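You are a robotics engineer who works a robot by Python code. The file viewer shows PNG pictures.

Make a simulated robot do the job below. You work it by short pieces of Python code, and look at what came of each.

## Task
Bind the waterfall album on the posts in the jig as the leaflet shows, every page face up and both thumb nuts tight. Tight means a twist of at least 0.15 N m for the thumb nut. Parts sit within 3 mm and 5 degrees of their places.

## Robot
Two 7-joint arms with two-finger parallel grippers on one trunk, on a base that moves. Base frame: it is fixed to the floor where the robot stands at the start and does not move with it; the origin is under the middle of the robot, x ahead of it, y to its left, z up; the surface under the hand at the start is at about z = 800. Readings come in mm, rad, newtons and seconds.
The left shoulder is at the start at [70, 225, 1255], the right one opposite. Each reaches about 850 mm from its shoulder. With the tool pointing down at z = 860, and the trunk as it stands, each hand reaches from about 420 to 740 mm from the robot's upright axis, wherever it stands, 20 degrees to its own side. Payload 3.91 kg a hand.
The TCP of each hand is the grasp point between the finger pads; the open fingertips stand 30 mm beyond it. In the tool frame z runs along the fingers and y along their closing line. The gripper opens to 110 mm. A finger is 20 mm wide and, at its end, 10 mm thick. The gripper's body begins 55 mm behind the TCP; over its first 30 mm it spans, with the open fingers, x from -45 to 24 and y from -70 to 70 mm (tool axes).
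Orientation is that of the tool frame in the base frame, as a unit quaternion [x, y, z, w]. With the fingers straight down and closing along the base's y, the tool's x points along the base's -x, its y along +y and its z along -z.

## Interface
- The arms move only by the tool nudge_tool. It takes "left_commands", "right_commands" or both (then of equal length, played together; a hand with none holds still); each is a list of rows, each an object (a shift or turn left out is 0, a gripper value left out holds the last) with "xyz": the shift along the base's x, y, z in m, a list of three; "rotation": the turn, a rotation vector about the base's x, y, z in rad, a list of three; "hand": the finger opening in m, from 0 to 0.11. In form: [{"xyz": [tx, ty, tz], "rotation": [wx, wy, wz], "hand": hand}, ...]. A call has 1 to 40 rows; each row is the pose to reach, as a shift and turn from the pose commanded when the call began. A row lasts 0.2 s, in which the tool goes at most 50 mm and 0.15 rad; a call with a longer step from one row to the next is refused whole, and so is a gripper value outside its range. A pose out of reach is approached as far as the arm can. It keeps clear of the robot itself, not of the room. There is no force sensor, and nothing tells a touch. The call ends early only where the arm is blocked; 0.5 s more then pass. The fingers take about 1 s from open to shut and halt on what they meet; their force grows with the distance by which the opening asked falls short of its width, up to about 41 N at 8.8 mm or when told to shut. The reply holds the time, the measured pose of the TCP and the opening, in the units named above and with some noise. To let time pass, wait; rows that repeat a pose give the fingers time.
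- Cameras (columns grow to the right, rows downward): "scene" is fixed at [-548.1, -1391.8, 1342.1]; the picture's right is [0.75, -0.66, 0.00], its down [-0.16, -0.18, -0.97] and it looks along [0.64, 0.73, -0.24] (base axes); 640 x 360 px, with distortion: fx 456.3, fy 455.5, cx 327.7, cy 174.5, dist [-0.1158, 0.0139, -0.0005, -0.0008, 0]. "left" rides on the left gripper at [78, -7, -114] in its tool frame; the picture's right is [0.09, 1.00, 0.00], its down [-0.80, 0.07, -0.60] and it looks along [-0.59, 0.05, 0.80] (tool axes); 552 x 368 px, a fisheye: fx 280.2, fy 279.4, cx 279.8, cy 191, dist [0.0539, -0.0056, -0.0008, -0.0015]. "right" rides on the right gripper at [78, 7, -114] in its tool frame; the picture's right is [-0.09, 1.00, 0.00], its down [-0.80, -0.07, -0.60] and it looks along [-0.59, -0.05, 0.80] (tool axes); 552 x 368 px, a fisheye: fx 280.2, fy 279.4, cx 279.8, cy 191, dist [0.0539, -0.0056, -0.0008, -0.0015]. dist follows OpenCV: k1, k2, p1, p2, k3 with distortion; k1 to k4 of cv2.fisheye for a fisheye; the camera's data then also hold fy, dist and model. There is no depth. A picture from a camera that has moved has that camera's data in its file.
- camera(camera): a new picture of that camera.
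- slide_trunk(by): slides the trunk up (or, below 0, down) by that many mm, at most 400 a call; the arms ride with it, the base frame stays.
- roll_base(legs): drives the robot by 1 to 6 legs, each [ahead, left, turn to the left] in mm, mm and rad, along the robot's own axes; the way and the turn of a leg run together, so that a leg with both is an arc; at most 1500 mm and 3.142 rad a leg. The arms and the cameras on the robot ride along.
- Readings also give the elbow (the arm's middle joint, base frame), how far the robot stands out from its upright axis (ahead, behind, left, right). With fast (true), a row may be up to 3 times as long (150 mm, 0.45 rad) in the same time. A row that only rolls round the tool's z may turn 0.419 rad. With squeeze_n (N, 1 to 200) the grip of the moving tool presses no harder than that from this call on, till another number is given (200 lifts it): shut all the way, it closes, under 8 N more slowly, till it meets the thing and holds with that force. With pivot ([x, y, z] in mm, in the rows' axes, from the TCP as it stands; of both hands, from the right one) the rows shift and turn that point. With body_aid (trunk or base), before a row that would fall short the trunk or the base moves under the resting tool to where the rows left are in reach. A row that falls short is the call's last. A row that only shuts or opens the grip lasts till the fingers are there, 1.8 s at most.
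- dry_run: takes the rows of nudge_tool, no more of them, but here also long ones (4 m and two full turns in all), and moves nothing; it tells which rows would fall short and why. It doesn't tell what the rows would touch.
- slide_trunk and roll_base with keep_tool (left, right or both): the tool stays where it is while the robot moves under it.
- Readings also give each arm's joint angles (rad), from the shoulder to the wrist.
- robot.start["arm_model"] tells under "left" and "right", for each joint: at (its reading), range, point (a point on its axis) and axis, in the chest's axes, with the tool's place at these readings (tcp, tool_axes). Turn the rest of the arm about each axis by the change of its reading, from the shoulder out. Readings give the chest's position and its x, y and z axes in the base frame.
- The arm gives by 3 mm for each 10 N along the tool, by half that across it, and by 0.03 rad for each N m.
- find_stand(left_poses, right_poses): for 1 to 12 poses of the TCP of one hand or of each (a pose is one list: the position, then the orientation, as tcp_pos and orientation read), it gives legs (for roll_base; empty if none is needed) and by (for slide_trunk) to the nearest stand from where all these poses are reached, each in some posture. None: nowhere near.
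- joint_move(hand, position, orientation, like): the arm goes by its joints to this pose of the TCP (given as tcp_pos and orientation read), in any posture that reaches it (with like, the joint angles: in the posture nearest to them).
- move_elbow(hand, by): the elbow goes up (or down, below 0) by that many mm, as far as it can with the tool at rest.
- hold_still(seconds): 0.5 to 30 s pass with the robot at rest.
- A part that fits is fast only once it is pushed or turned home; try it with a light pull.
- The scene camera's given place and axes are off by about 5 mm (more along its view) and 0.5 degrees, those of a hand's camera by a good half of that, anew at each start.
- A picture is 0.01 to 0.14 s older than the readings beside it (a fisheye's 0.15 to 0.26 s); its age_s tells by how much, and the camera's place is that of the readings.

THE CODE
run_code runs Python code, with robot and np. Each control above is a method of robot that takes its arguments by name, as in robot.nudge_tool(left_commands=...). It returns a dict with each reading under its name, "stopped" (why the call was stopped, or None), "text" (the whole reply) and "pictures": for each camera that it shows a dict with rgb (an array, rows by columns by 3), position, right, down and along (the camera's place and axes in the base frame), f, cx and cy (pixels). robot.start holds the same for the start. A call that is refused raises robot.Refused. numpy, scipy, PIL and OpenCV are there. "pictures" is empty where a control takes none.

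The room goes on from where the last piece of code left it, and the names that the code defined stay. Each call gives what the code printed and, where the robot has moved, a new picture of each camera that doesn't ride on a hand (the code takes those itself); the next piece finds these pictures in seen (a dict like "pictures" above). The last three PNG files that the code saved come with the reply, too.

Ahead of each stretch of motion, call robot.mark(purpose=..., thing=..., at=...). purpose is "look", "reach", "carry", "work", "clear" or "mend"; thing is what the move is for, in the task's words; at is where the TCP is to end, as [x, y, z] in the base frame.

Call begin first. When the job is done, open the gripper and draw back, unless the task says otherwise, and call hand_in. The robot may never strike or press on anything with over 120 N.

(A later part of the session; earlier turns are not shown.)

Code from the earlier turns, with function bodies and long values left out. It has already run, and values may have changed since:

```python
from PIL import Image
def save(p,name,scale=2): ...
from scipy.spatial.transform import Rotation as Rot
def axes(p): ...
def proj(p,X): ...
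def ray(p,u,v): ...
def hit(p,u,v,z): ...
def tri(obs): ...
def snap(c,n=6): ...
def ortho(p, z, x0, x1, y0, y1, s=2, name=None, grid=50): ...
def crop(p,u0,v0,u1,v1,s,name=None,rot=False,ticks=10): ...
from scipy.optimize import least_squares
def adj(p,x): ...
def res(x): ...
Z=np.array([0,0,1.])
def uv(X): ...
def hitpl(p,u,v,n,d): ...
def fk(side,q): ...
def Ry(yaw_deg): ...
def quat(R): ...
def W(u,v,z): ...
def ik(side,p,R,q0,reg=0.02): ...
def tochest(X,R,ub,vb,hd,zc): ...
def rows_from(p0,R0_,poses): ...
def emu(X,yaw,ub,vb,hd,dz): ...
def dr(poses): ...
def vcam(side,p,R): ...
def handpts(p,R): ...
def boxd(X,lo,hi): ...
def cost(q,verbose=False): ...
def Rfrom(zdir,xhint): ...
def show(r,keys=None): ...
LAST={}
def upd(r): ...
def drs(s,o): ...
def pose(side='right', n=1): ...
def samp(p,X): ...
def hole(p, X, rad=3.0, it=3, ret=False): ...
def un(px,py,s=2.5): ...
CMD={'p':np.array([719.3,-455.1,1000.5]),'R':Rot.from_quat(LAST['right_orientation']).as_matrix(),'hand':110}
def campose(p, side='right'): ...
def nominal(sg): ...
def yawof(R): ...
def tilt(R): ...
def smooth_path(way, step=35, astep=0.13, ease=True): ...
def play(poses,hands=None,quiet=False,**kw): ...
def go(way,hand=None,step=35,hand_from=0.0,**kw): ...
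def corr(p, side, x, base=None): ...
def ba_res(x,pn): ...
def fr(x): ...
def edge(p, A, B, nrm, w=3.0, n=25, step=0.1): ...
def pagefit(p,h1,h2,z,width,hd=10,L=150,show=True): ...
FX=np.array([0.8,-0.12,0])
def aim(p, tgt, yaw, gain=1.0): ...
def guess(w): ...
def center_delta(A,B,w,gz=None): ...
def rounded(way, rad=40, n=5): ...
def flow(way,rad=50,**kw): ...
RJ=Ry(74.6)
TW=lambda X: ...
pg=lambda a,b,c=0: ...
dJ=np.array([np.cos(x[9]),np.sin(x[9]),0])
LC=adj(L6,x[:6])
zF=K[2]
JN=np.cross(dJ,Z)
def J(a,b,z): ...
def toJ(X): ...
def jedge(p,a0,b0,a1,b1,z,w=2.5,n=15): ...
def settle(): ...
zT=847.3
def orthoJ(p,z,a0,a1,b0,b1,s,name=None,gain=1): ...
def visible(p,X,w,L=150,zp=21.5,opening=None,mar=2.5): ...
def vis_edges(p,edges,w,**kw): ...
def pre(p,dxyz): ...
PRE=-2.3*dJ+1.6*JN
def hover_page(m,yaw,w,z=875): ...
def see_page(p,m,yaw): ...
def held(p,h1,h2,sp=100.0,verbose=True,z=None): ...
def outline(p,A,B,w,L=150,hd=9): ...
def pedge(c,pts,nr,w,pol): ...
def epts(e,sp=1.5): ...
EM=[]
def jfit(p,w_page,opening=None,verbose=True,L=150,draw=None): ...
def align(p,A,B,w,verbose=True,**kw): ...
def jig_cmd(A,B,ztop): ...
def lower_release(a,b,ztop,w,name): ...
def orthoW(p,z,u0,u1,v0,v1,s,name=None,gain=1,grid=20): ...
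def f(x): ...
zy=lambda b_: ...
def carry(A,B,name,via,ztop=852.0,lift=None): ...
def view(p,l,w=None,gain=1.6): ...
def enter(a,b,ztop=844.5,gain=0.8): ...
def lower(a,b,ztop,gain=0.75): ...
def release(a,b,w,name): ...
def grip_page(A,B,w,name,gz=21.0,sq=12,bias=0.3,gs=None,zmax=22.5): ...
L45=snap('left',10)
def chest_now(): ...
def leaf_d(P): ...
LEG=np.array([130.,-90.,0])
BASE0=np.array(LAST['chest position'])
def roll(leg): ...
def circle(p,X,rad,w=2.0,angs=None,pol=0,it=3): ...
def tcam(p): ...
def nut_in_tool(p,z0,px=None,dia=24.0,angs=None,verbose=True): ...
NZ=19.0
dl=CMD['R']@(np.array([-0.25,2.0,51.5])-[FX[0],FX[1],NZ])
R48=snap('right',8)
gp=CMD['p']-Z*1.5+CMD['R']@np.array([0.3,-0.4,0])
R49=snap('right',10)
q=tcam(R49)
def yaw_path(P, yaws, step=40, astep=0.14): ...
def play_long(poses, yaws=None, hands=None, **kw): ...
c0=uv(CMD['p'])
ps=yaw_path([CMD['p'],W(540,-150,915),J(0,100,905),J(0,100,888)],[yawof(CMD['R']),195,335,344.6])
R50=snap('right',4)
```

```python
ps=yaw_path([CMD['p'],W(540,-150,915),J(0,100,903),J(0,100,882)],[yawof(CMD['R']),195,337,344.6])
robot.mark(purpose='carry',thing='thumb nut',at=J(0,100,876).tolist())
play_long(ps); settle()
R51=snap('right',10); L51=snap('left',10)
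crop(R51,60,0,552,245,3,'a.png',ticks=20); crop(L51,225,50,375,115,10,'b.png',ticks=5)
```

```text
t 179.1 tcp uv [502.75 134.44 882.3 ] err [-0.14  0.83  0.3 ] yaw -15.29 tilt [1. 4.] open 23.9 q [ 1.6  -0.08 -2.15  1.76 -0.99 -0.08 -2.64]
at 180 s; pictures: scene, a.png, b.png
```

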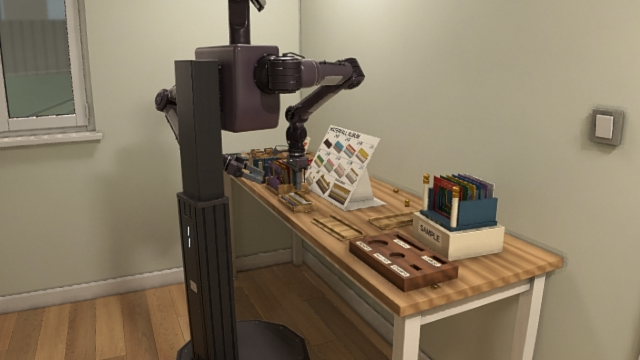

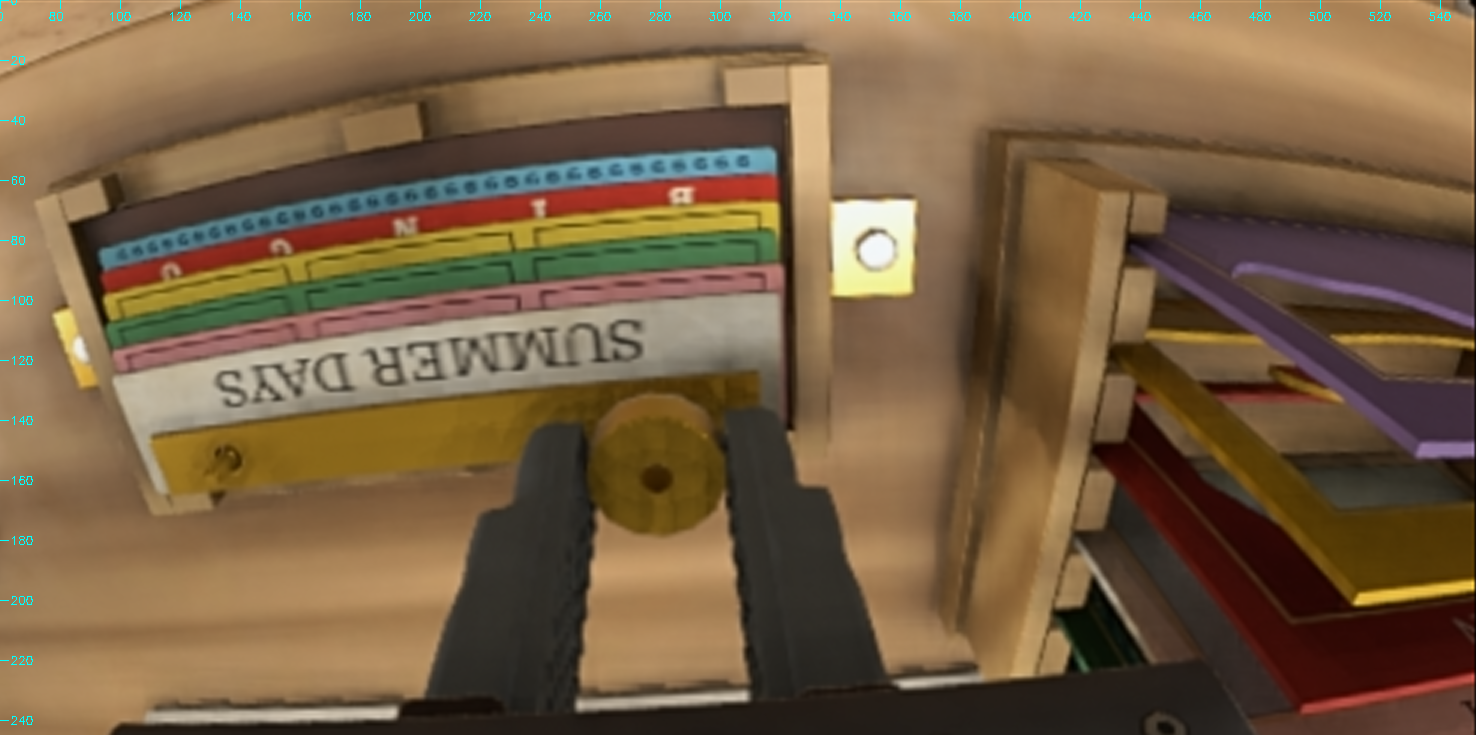

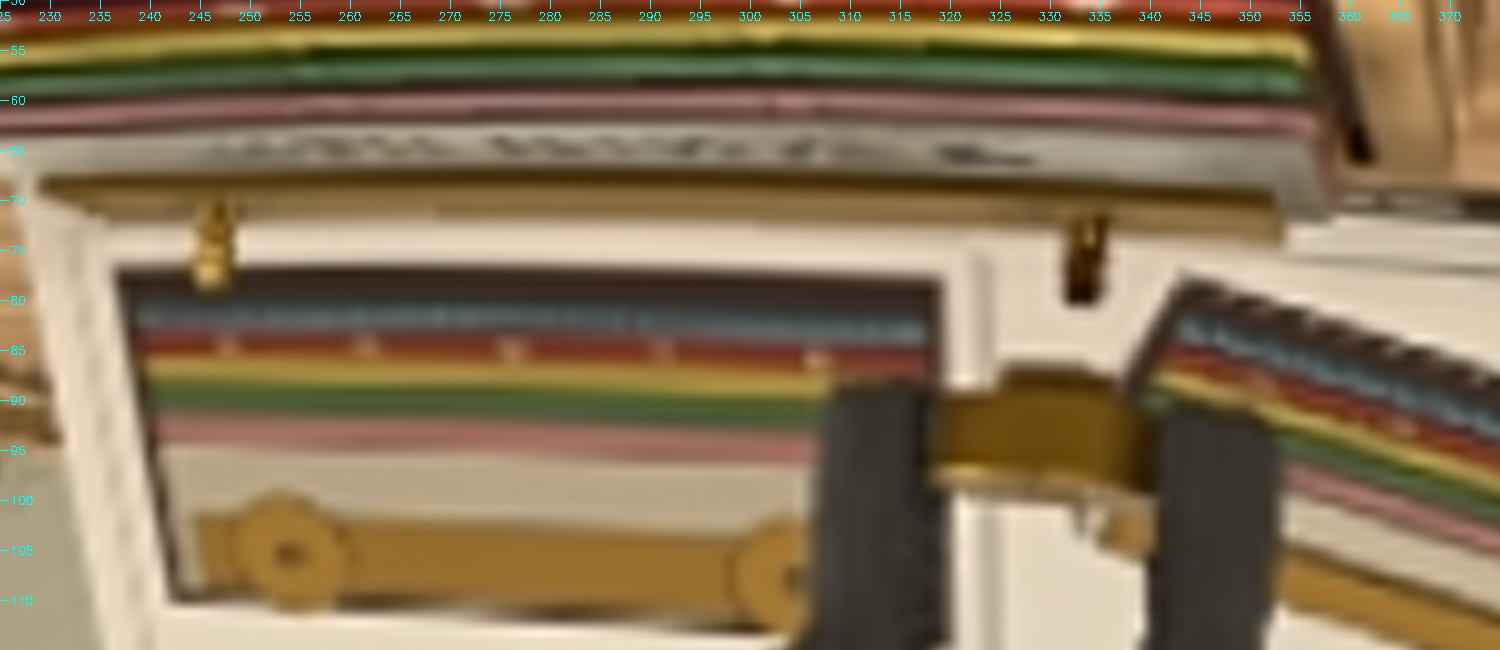

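```python
EM_page=EM
EM2=[(-59.7,-26,-59.7,-18,zF,-1),(-59.7,44,-59.7,56,zF,-1),(-59.7,118,-59.7,126,zF,-1),(-55,128.5,0,128.5,zF,1),(-55,-28.5,-35,-28.5,zF,-1),(-65,136.1,10,136.1,zF,0),(-65,-36.1,10,-36.1,zF,0),
     (-61.5,-16.2,-65.5,-16.2,zF,-1),(-61.5,116.1,-65.5,116.1,zF,1),(19,-34,19,-18,zF,0)]
def jfit2(p,opening,edges=None,verbose=True,pre_=None,mount=np.zeros(2),rep=False):
    p=pre(p,PRE if pre_ is None else pre_); c=dict(p); xx=np.zeros(6); edges=edges or EM2
    for it,ww in enumerate((3.0,1.2,0.8)):
        M=[]; info=[]
        for e in edges:
            if it==0 and e[5]==0: continue
            pts,nr=epts(e); v=np.array([visible(c,X,opening+2,L=28,opening=opening,mar=2) and 8<proj(c,X)[0]<544 for X in pts])
            if v.sum()<3: continue
            pts=pts[v]; g,G=pedge(c,pts,nr,ww,e[5]); info.append((e[:4],round(np.median(g),2),round(np.median(G),1)))
            ok=(np.abs(g-np.median(g))<0.5)&(G>0.4*np.median(G))&(G>1.0)&(np.abs(g)<ww-0.05)
            for X,gg in zip(pts[ok],g[ok]): M.append((proj(c,X+gg*nr),e[4],nr,X@nr,min(1,np.sqrt(12/ok.sum()))))
        D=np.array([axes(p)@ray(p,*m[0]) for m in M]); zz=np.array([m[1] for m in M]); NN=np.array([m[2] for m in M]); dd=np.array([m[3] for m in M]); wt=np.array([m[4] for m in M])
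        def f(x):
            q=adj(p,x); r=D@axes(q); X=q['position']+r*((zz-q['position'][2])/r[:,2])[:,None]
            e=((X*NN).sum(1)-dd)/0.4; e=np.sign(e)*np.sqrt(np.log1p(e*e))*wt
            return np.r_[e,(x[:2]-mount)/0.002,x[2]/0.004,x[3:]/2]
        s=least_squares(f,xx,x_scale=[.001,.001,.001,1,1,1]); xx=s.x; c=adj(p,xx)
    if verbose: print('jfit2 n',len(M),'rms',round(np.sqrt(np.mean(s.fun[:-6]**2))*.4,3),'adj',xx[:3]*1000,xx[3:],'tcp',toJ(campose(c)[0]))
    if rep: print(*info,sep='\n')
    return c
c=jfit2(R51,24,pre_=np.zeros(3),rep=True)
_=orthoJ(c,zF,-80,30,-45,145,7,'a.png')
q=tcam(R51); Xh,rh,eh=circle(q,hit(q,279,159,19),3,w=1.2,pol=1); NPX=proj(q,Xh); print('hole px',NPX)
t,R=campose(c)
for zt in (17,19,21): print(zt,hit(q,*NPX,zt),toJ(t+R@hit(q,*NPX,zt))-[0,100,0])
print('right post tip px',proj(c,J(0,0,zT)))
def leftcam(l):
    # left camera re-tied to the jig on the still parts of its picture
    ref=L45['rgb']; sh=[]
    c=adj(l,np.r_[np.array([1.66,-2.61,2.84])/1000,0.85,-7.46,5.28]); return c
LCn=dict(LC); LCn['rgb']=L51['rgb']
d0=np.array([333.05,80.2])-proj(LC,J(0,100,zT)); print('left shift',d0)
for nm,px in [('collar bottom front',(330.8,86.1)),('disc bottom front',(330.3,88.9)),('disc top front',(329.7,96.6)),('disc top back',(329.5,99.8)),('tip',(313,87.7))]:
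    a_={'collar bottom front':-6,'disc bottom front':-12.3,'disc top front':-12.3,'disc top back':12.3,'tip':-10}[nm]
    print(nm,toJ(hitpl(LC,*(np.array(px)-d0),JN,J(a_,0,0)@JN)))
Image.fromarray(np.hstack([crop(R51,120,140,150,170,20,ticks=5),crop(R51,250,125,310,185,10,ticks=10)])).save('b.png')
```

```text
jfit2 n 164 rms 0.117 adj [-1.41 -1.41  4.59] [ 1.24 -3.45 -0.26] tcp [  2.36  98.39 881.88]
((-59.7, -26, -59.7, -18), np.float64(0.1), np.float64(9.1))
((-59.7, 44, -59.7, 56), np.float64(0.1), np.float64(7.0))
((-59.7, 118, -59.7, 126), np.float64(-0.0), np.float64(10.2))
((-55, 128.5, 0, 128.5), np.float64(0.1), np.float64(8.1))
((-55, -28.5, -35, -28.5), np.float64(-0.1), np.float64(7.5))
((-65, 136.1, 10, 136.1), np.float64(0.1), np.float64(10.1))
((-65, -36.1, 10, -36.1), np.float64(0.1), np.float64(2.3))
((-61.5, -16.2, -65.5, -16.2), np.float64(-0.0), np.float64(6.1))
((-61.5, 116.1, -65.5, 116.1), np.float64(0.3), np.float64(5.7))
((19, -34, 19, -18), np.float64(-0.3), np.float64(3.6))
hole px [278.83 159.53]
17 [ 2.14 -0.16 17.  ] [  0.2   -1.75 864.88]
19 [ 0.99 -0.27 19.  ] [  1.36  -1.84 862.88]
21 [-0.17 -0.38 21.  ] [  2.52  -1.94 860.87]
right post tip px [130.47 159.16]
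left shift [ 0.82 -0.09]
collar bottom front [ -6.    99.28 854.81]
disc bottom front [-12.3  100.21 858.8 ]
disc top front [-12.3  100.28 866.7 ]
disc top back [ 12.3   95.7  866.94]
tip [-10.    81.69 858.19]
at 180 s; pictures: a.png, b.png
```

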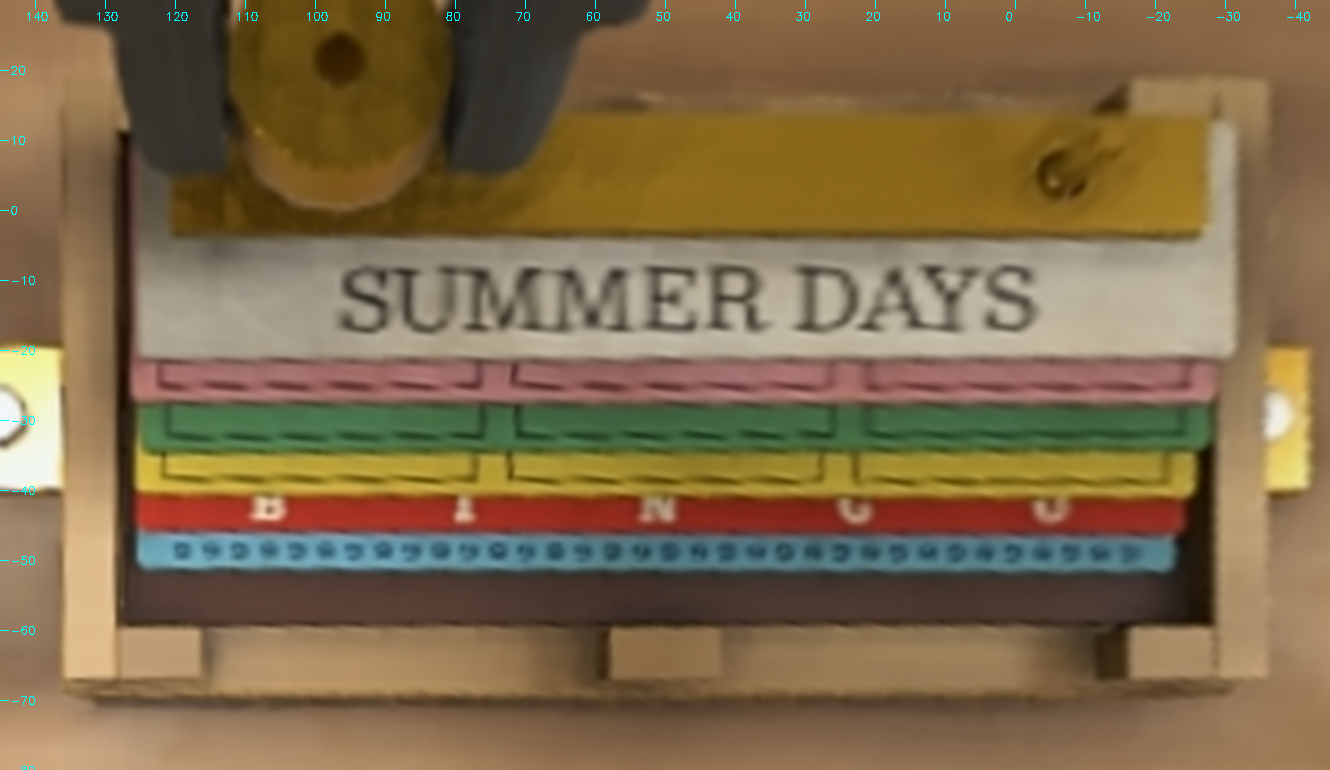

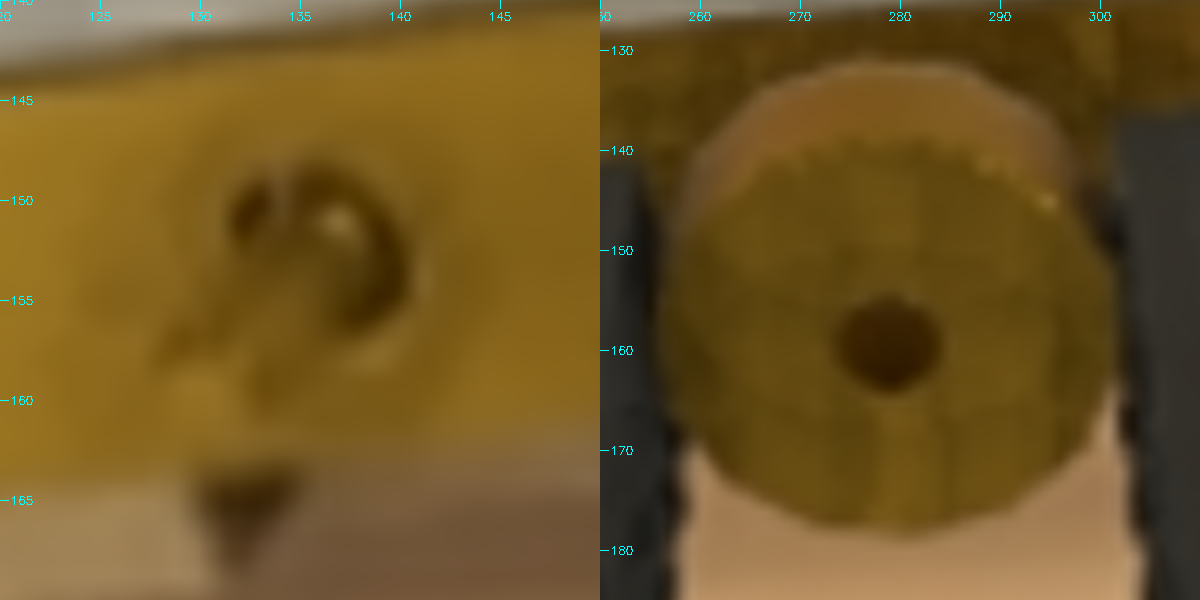

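```python
NUT=hit(tcam(R51),*NPX,15.1); print(NUT)
def left_nut(l,post,name=None,s=22):
    u0=320 if post==100 else 233
    return crop(l,u0-6,62,u0+34,100,s,name,ticks=5)
def nut_off(p,post,verbose=True,**kw):
    c=jfit2(p,24,pre_=np.array([1.2,-3.0,0]),verbose=verbose,**kw); t,R=campose(c); o=toJ(t+R@NUT)-[0,post,0]; print('nut top vs post',o); return c,o
gp=CMD['p']+0.9*JN+1.6*dJ
play([(gp-Z*d_,CMD['R']) for d_ in (1.5,4,6)]); settle()
R52=snap('right',8); L52=snap('left',8); c,o=nut_off(R52,100); left_nut(L52,100,'a.png'); crop(R52,230,110,330,200,8,'b.png')
```

```text
[ 3.24 -0.06 15.1 ]
t 181.0 tcp uv [504.3  136.73 875.3 ] err [ 0.5   1.52 -0.7 ] yaw -15.4 tilt [2. 2.] open 23.9 q [ 1.59 -0.08 -2.17  1.75 -0.98 -0.08 -2.65] chest 1306.9
jfit2 n 159 rms 0.107 adj [-0.61 -1.07  3.09] [ 0.87 -1.13 -0.48] tcp [  3.96  98.56 874.99]
nut top vs post [  0.72  -1.48 859.89]
at 182 s; pictures: scene, a.png, b.png
```

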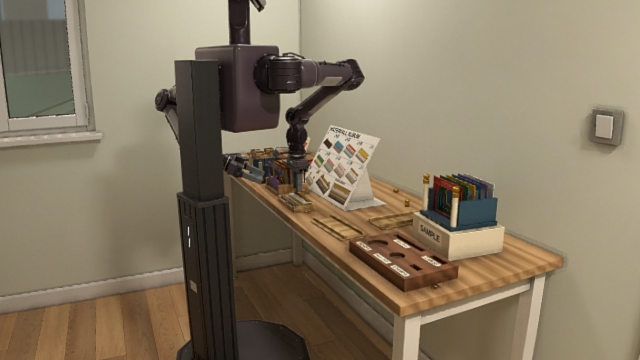

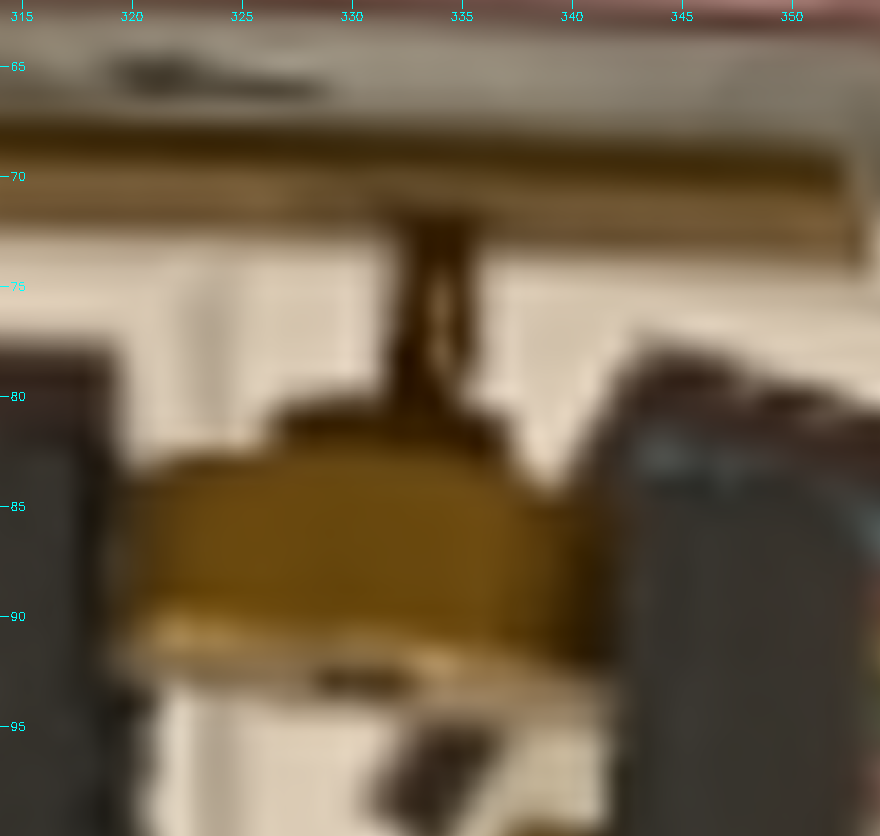

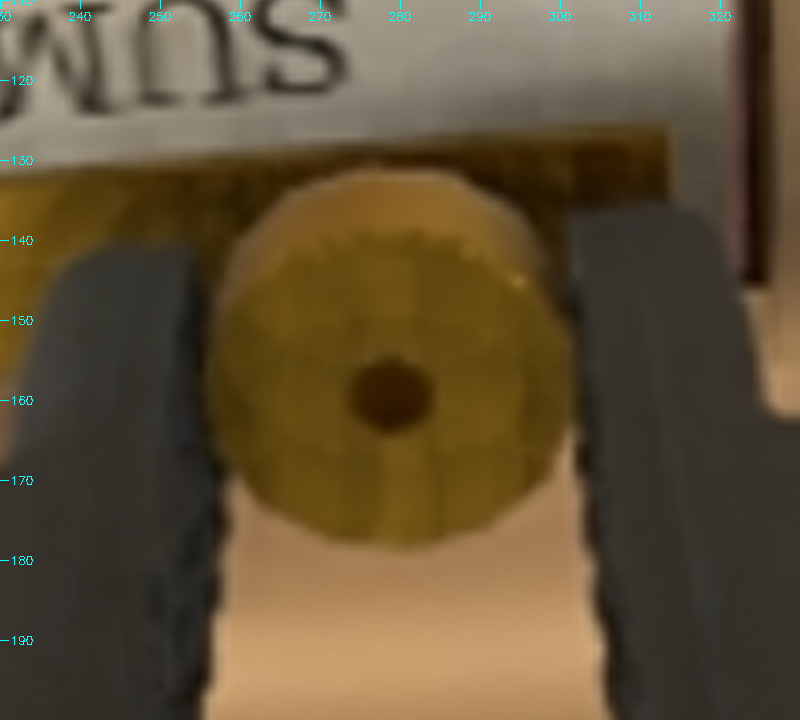

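```python
play([(CMD['p']-0.5*JN+1.2*dJ+0.3*Z,CMD['R'])]); settle()
R53=snap('right',8); L53=snap('left',8); c,o=nut_off(R53,100); left_nut(L53,100,'a.png')
```

```text
t 182.0 tcp uv [505.51 136.85 876.6 ] err [2.21 0.45 0.3 ] yaw -15.4 tilt [2. 2.] open 23.9 q [ 1.59 -0.09 -2.16  1.74 -0.98 -0.08 -2.65] chest 1306.9
jfit2 n 157 rms 0.119 adj [-0.77 -0.83  3.24] [ 0.96 -3.03  0.11] tcp [  4.03 100.39 875.42]
nut top vs post [  0.77   0.34 860.33]
at 183 s; pictures: scene, a.png
```

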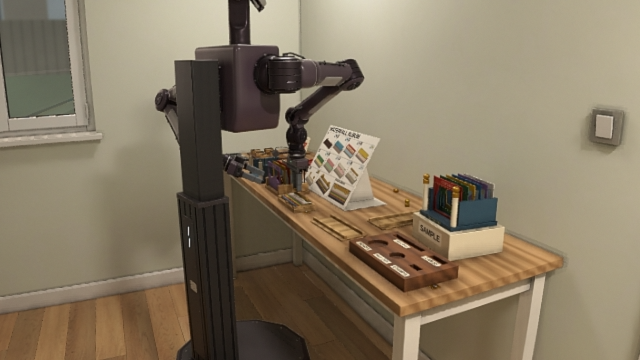

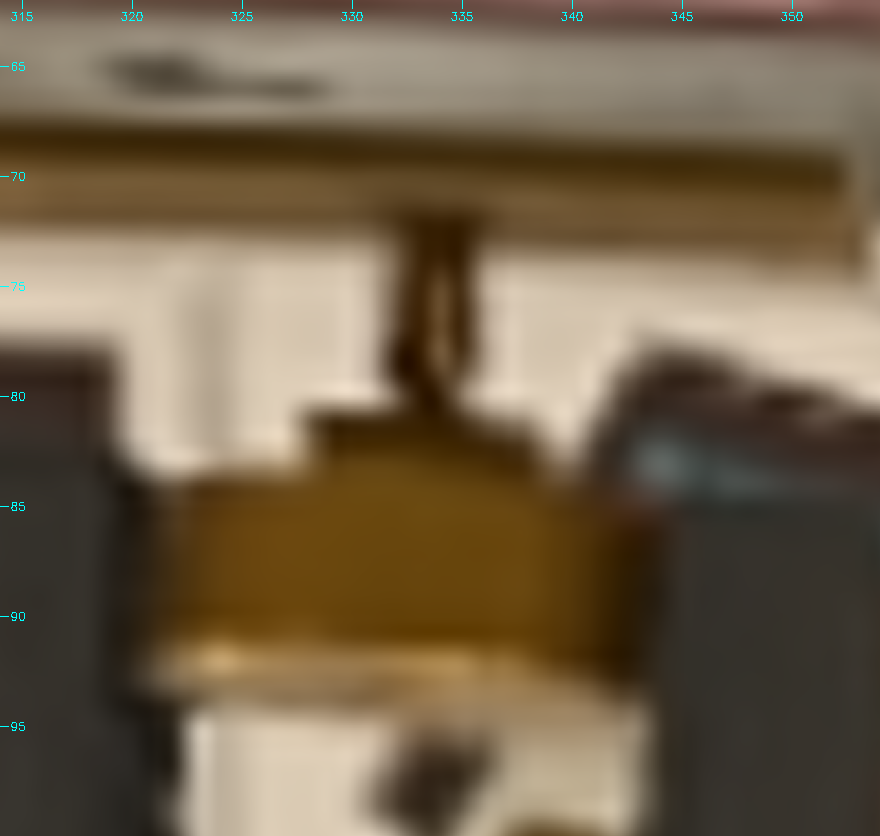

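```python
robot.mark(purpose='carry',thing='thumb nut',at=(CMD['p']-Z*4).tolist())
gp=CMD['p']-0.6*JN-0.15*dJ
play([(gp-Z*d_,CMD['R']) for d_ in (1,2.5,4)]); settle()
R54=snap('right',8); L54=snap('left',8); c,o=nut_off(R54,100); left_nut(L54,100,'a.png'); crop(R54,230,110,330,200,8,'b.png')
```

```text
t 183.5 tcp uv [502.88 136.23 872.9 ] err [ 0.18 -0.02  0.6 ] yaw -15.4 tilt [2. 2.] open 23.9 q [ 1.58 -0.09 -2.17  1.73 -0.98 -0.09 -2.65] chest 1306.9
jfit2 n 161 rms 0.113 adj [-0.82 -1.28  2.92] [ 0.81 -1.71 -1.07] tcp [  3.17 100.15 871.79]
nut top vs post [ -0.08   0.11 856.69]
at 184 s; pictures: scene, a.png, b.png
```

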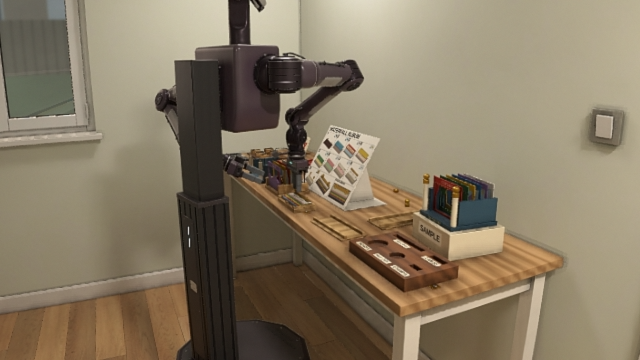

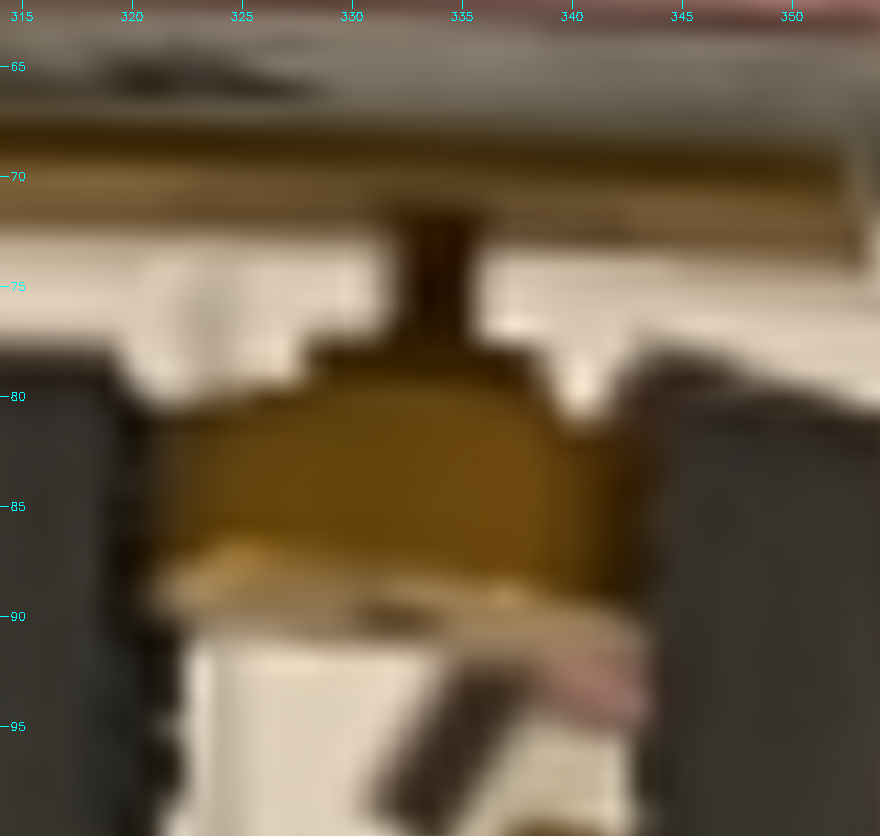

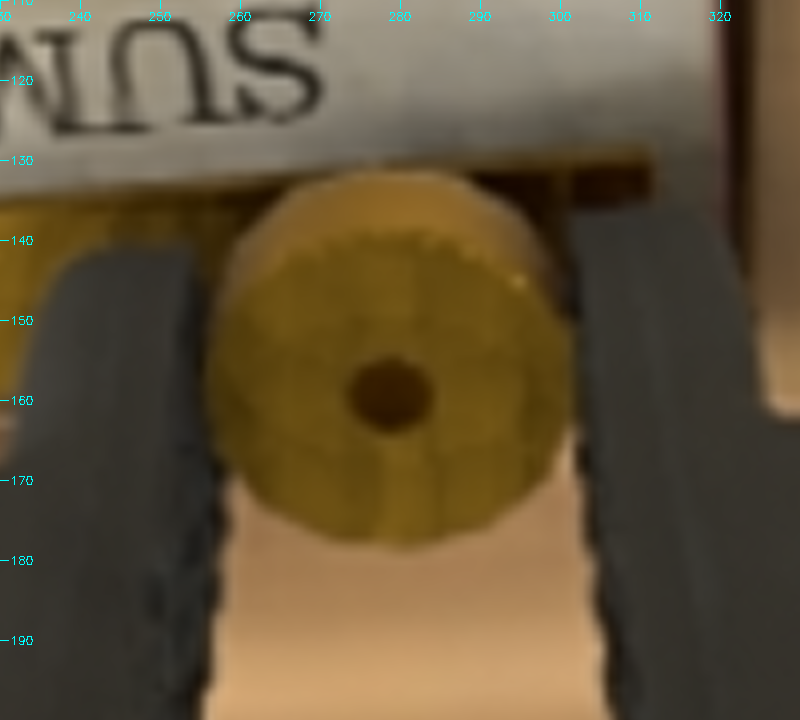

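```python
robot.mark(purpose='work',thing='thumb nut',at=(CMD['p']-Z*2).tolist())
play([(CMD['p']-Z*d_,CMD['R']) for d_ in (1,2)]); settle()
R55=snap('right',8); L55=snap('left',8); c,o=nut_off(R55,100); left_nut(L55,100,'a.png'); crop(R55,230,110,330,200,8,'b.png')
```

```text
t 184.5 tcp uv [503.81 137.74 871.3 ] err [1.11 1.48 1.  ] yaw -15.4 tilt [2. 2.] open 23.9 q [ 1.58 -0.09 -2.17  1.73 -0.97 -0.09 -2.66] chest 1306.9
jfit2 n 162 rms 0.121 adj [-0.98 -1.58  3.37] [ 0.72 -1.13 -0.57] tcp [  3.29 100.4  870.07]
nut top vs post [  0.01   0.35 854.97]
at 185 s; pictures: scene, a.png, b.png
```

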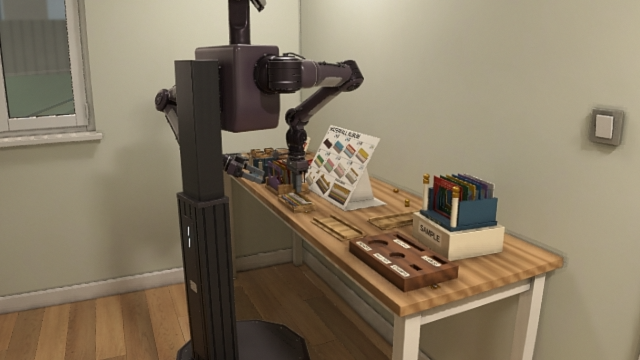

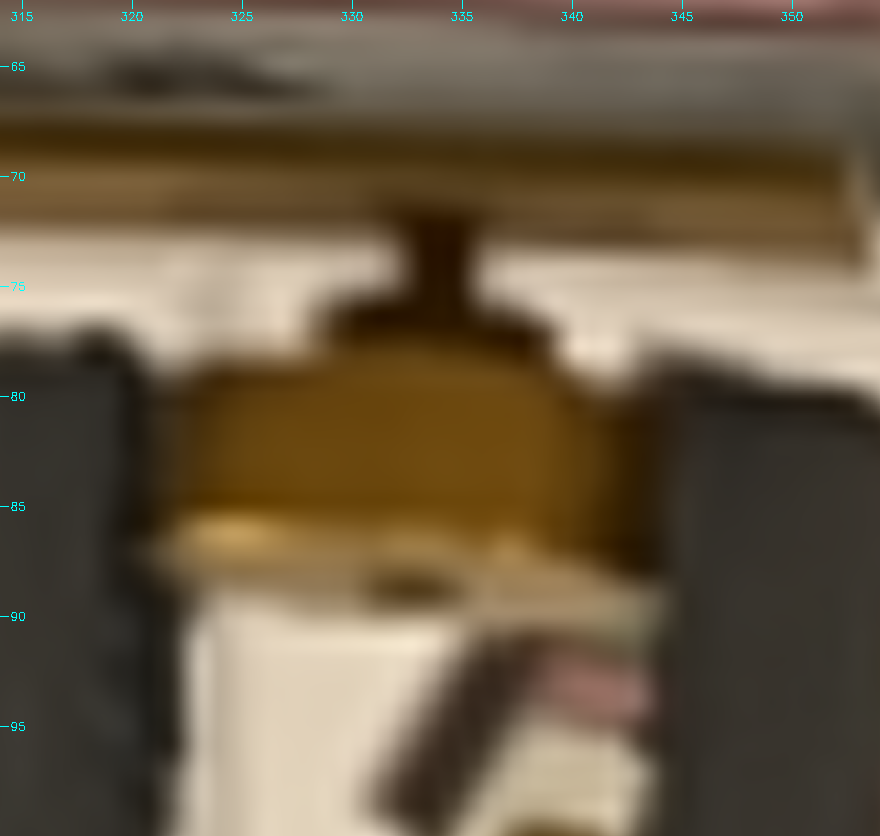

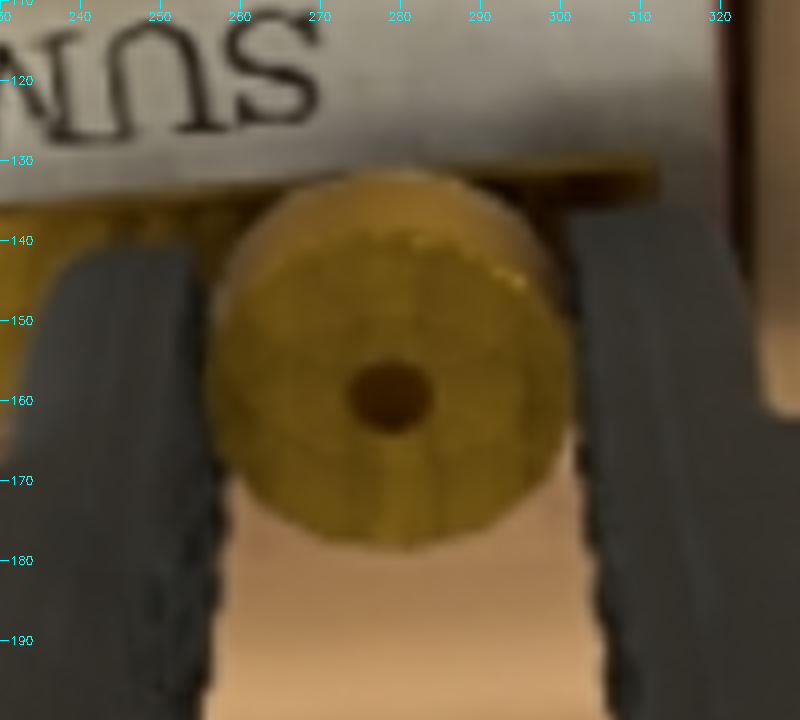

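```python
AX=np.array([1.5,-0.15,0])
def stroke(ang,feed=0.0,ecc=np.zeros(3),press=0.0,step=0.40,hands=None,**kw):
    # turn by ang (rad; below 0 = clockwise from above) about the point ecc (tool frame, from the roll axis)
    n=int(np.ceil(abs(ang)/step)); th=np.linspace(0,ang,n+1)[1:]
    if n>=6 and step>0.2:
        n+=1; w_=np.ones(n); w_[0]=w_[-1]=0.5; th=np.cumsum(w_)/w_.sum()*ang
    rows=[]; R0_=CMD['R']
    for i,t in enumerate(th):
        Rt=Rot.from_euler('z',t).as_matrix()@R0_; d=R0_@ecc-Rt@ecc-Z*(press*min(1,(i+1)/2)+feed*t/ang)
        rows.append({'xyz':(d/1000).tolist(),'rotation':[0,0,float(t)]})
    if hands is not None:
        for k_,h in hands.items(): rows[k_]['hand']=h/1000
    r=upd(robot.nudge_tool(right_commands=rows,**kw)); CMD['p']=CMD['p']+d; CMD['R']=Rt; t,R=pose()
    if r['stopped']: print('STOPPED',r['stopped'],r['text'])
    print('t',r['clock'],'rows',len(rows),'err',uv(t-CMD['p']),'yaw',round(yawof(R),2),'cmd yaw',round(yawof(CMD['R']),2),'tilt',tilt(R).round(),'open',r['right_opening'],'q',np.array(r['right_joint angles']),r.get("right joints allow a turn about the tool's z of"))
    return r
print(tilt(CMD['R']),LAST.get("right joints allow a turn about the tool's z of"))
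ecc=(NUT-AX)*[1,1,0]
robot.mark(purpose='work',thing='left thumb nut',at=(CMD['p']-Z*2.6).tolist())
try: r=stroke(-5.45,feed=1.3,ecc=ecc,press=1.3)
except robot.Refused as e:
    print('refused',e); r=stroke(-5.45,feed=1.3,ecc=ecc,press=1.3,step=0.147)
settle()
R56=snap('right',8); L56=snap('left',8); left_nut(L56,100,'a.png'); crop(R56,100,0,460,245,4,'b.png',ticks=20)
```

```text
[0. 0.] [5.934, -0.524]
t 188.4 rows 15 err [1.62 0.88 1.3 ] yaw 32.27 cmd yaw 32.34 tilt [1. 3.] open 23.9 q [ 1.28  0.05 -1.88  1.66 -1.28 -0.32  2.61] [0.349, -3.84]
at 189 s; pictures: scene, a.png, b.png
```

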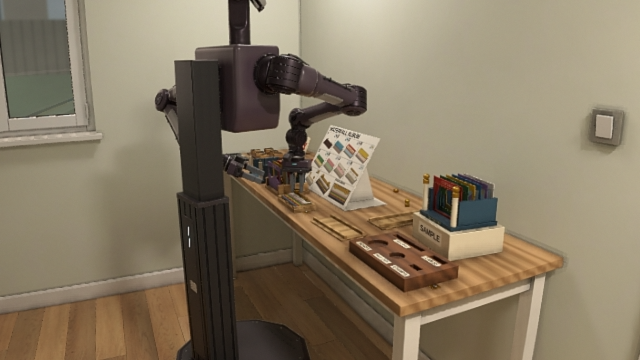

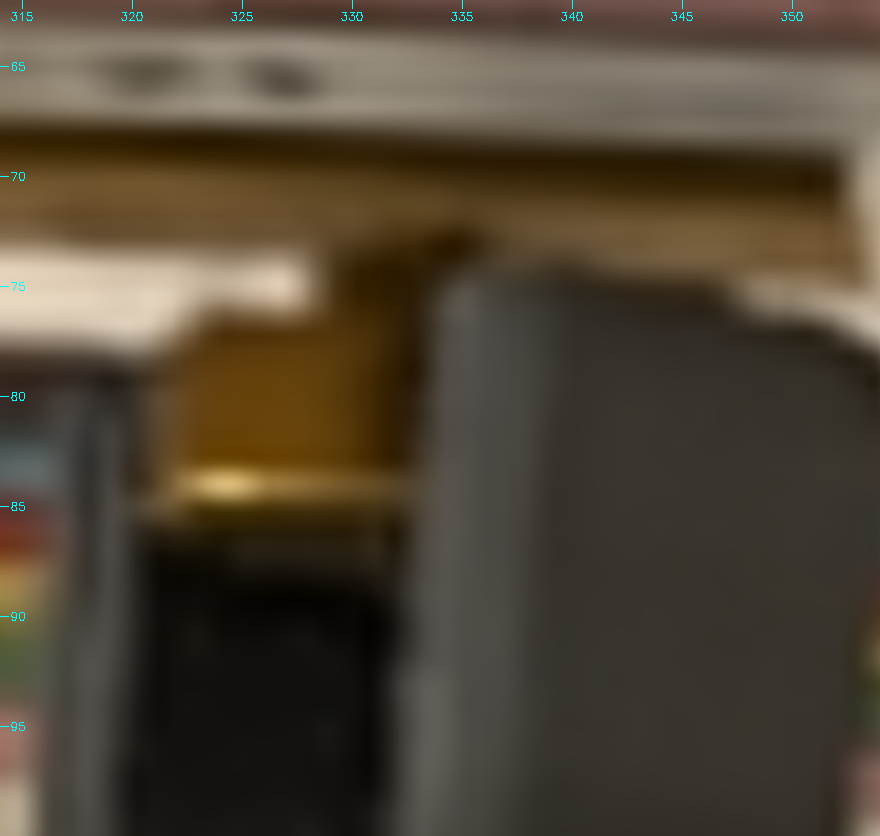

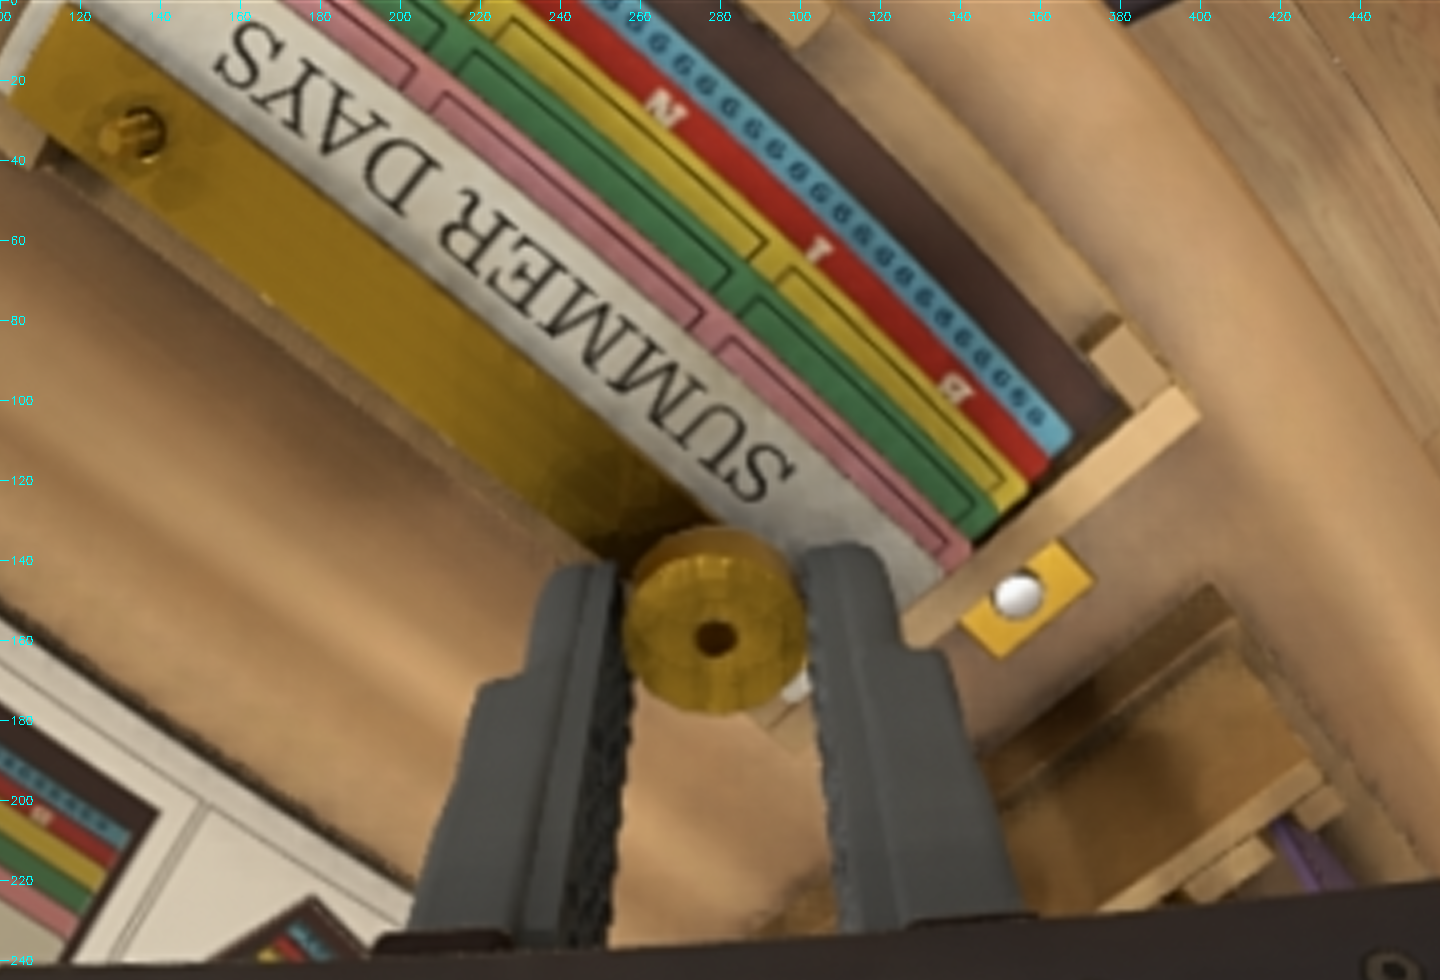

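```python
def unwind(ang,shift=np.zeros(3),opening=33):
    play([(CMD['p'],CMD['R'])],hands=[opening],quiet=True)
    n=int(np.ceil(ang/0.41))+1; w_=np.ones(n); w_[0]=w_[-1]=0.5; f_=np.cumsum(w_)/w_.sum()
    rows=[{'xyz':(shift*min(1,2.5*f)/1000).tolist(),'rotation':[0,0,float(ang*f)]} for f in f_]
    r=upd(robot.nudge_tool(right_commands=rows)); CMD['p']=CMD['p']+shift; CMD['R']=Rot.from_euler('z',ang).as_matrix()@CMD['R']; t,R=pose()
    if r['stopped']: print('STOPPED',r['stopped'],r['text'])
    print('t',r['clock'],'err',uv(t-CMD['p']),'yaw',round(yawof(R),2),'open',r['right_opening'],'q',np.array(r['right_joint angles']),r.get("right joints allow a turn about the tool's z of"))
robot.mark(purpose='work',thing='left thumb nut',at=CMD['p'].tolist())
unwind(5.45,shift=CMD['R']@ecc); settle()
R57=snap('right',8); L57=snap('left',8); c,o=nut_off(R57,100); left_nut(L57,100,'a.png'); crop(R57,230,110,330,200,8,'b.png')
q=tcam(R57); Xh,rh,eh=circle(q,hit(q,279,161,15),3,w=1.8,pol=1); print(proj(q,Xh),Xh)
```

```text
t 193.1 err [ 0.5  -0.61  1.8 ] yaw -15.17 open 33.0 q [ 1.65 -0.15 -2.24  1.74 -0.89 -0.04 -2.6 ] [5.934, -0.524]
jfit2 n 161 rms 0.109 adj [-1.18 -0.92  3.14] [-0.8  -2.66  0.16] tcp [  2.29 100.26 868.35]
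nut top vs post [ -0.98   0.15 853.25]
[278.98 162.22] [ 1.63 -0.12 15.  ]
at 194 s; pictures: scene, a.png, b.png
```

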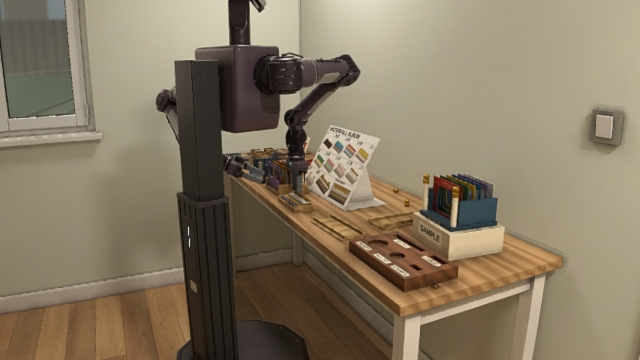

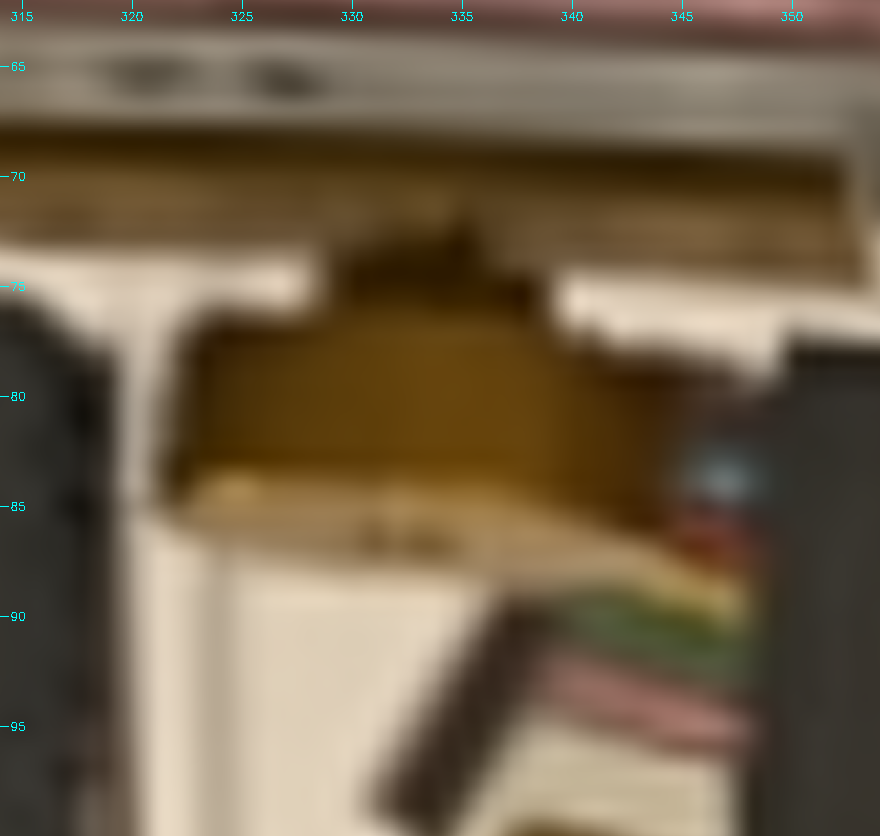

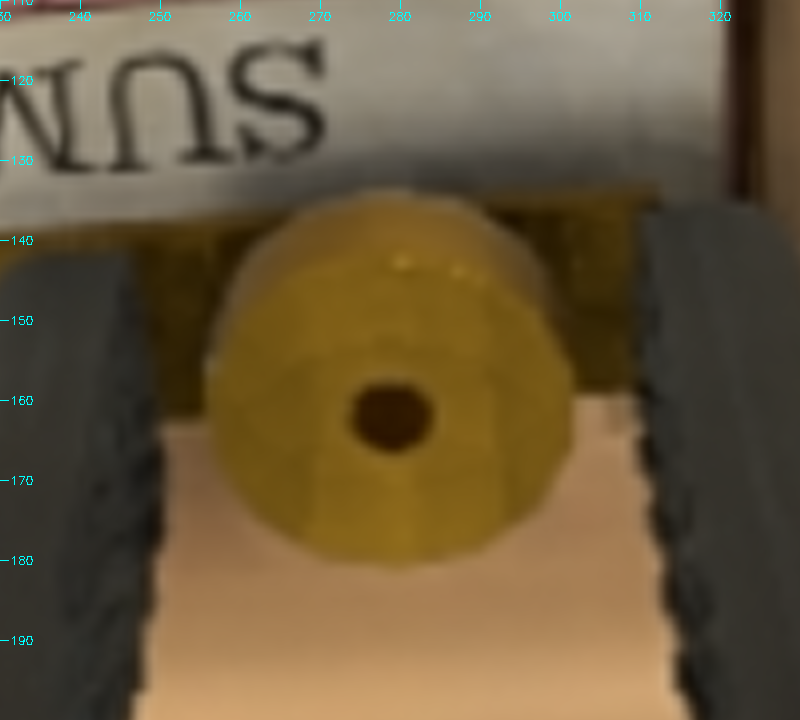

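```python
def grip(sq=20): play([(CMD['p'],CMD['R'])],hands=[0],squeeze_n=sq,quiet=True); print('grip',LAST['right_opening'])
def jyaw(p,opening=24):
    c=jfit2(p,opening,pre_=np.array([1.2,-3.0,0]),verbose=False); return c,yawof(campose(c)[1])
grip()
r=stroke(-5.6,feed=1.5); settle()
R58=snap('right',8); L58=snap('left',8)
Image.fromarray(np.hstack([left_nut(L57,100,s=18),left_nut(L58,100,s=18)])).save('a.png')
Image.fromarray(np.hstack([crop(R57,245,125,315,195,10),crop(R58,245,125,315,195,10)])).save('b.png')
```

```text
grip 24.0
t 198.1 rows 15 err [ 1.17 -1.15  1.2 ] yaw 23.65 cmd yaw 23.74 tilt [ 5. -6.] open 24.0 q [ 1.27  0.06 -1.87  1.67 -1.29 -0.34  2.76] [0.349, -4.014]
at 199 s; pictures: scene, a.png, b.png
```

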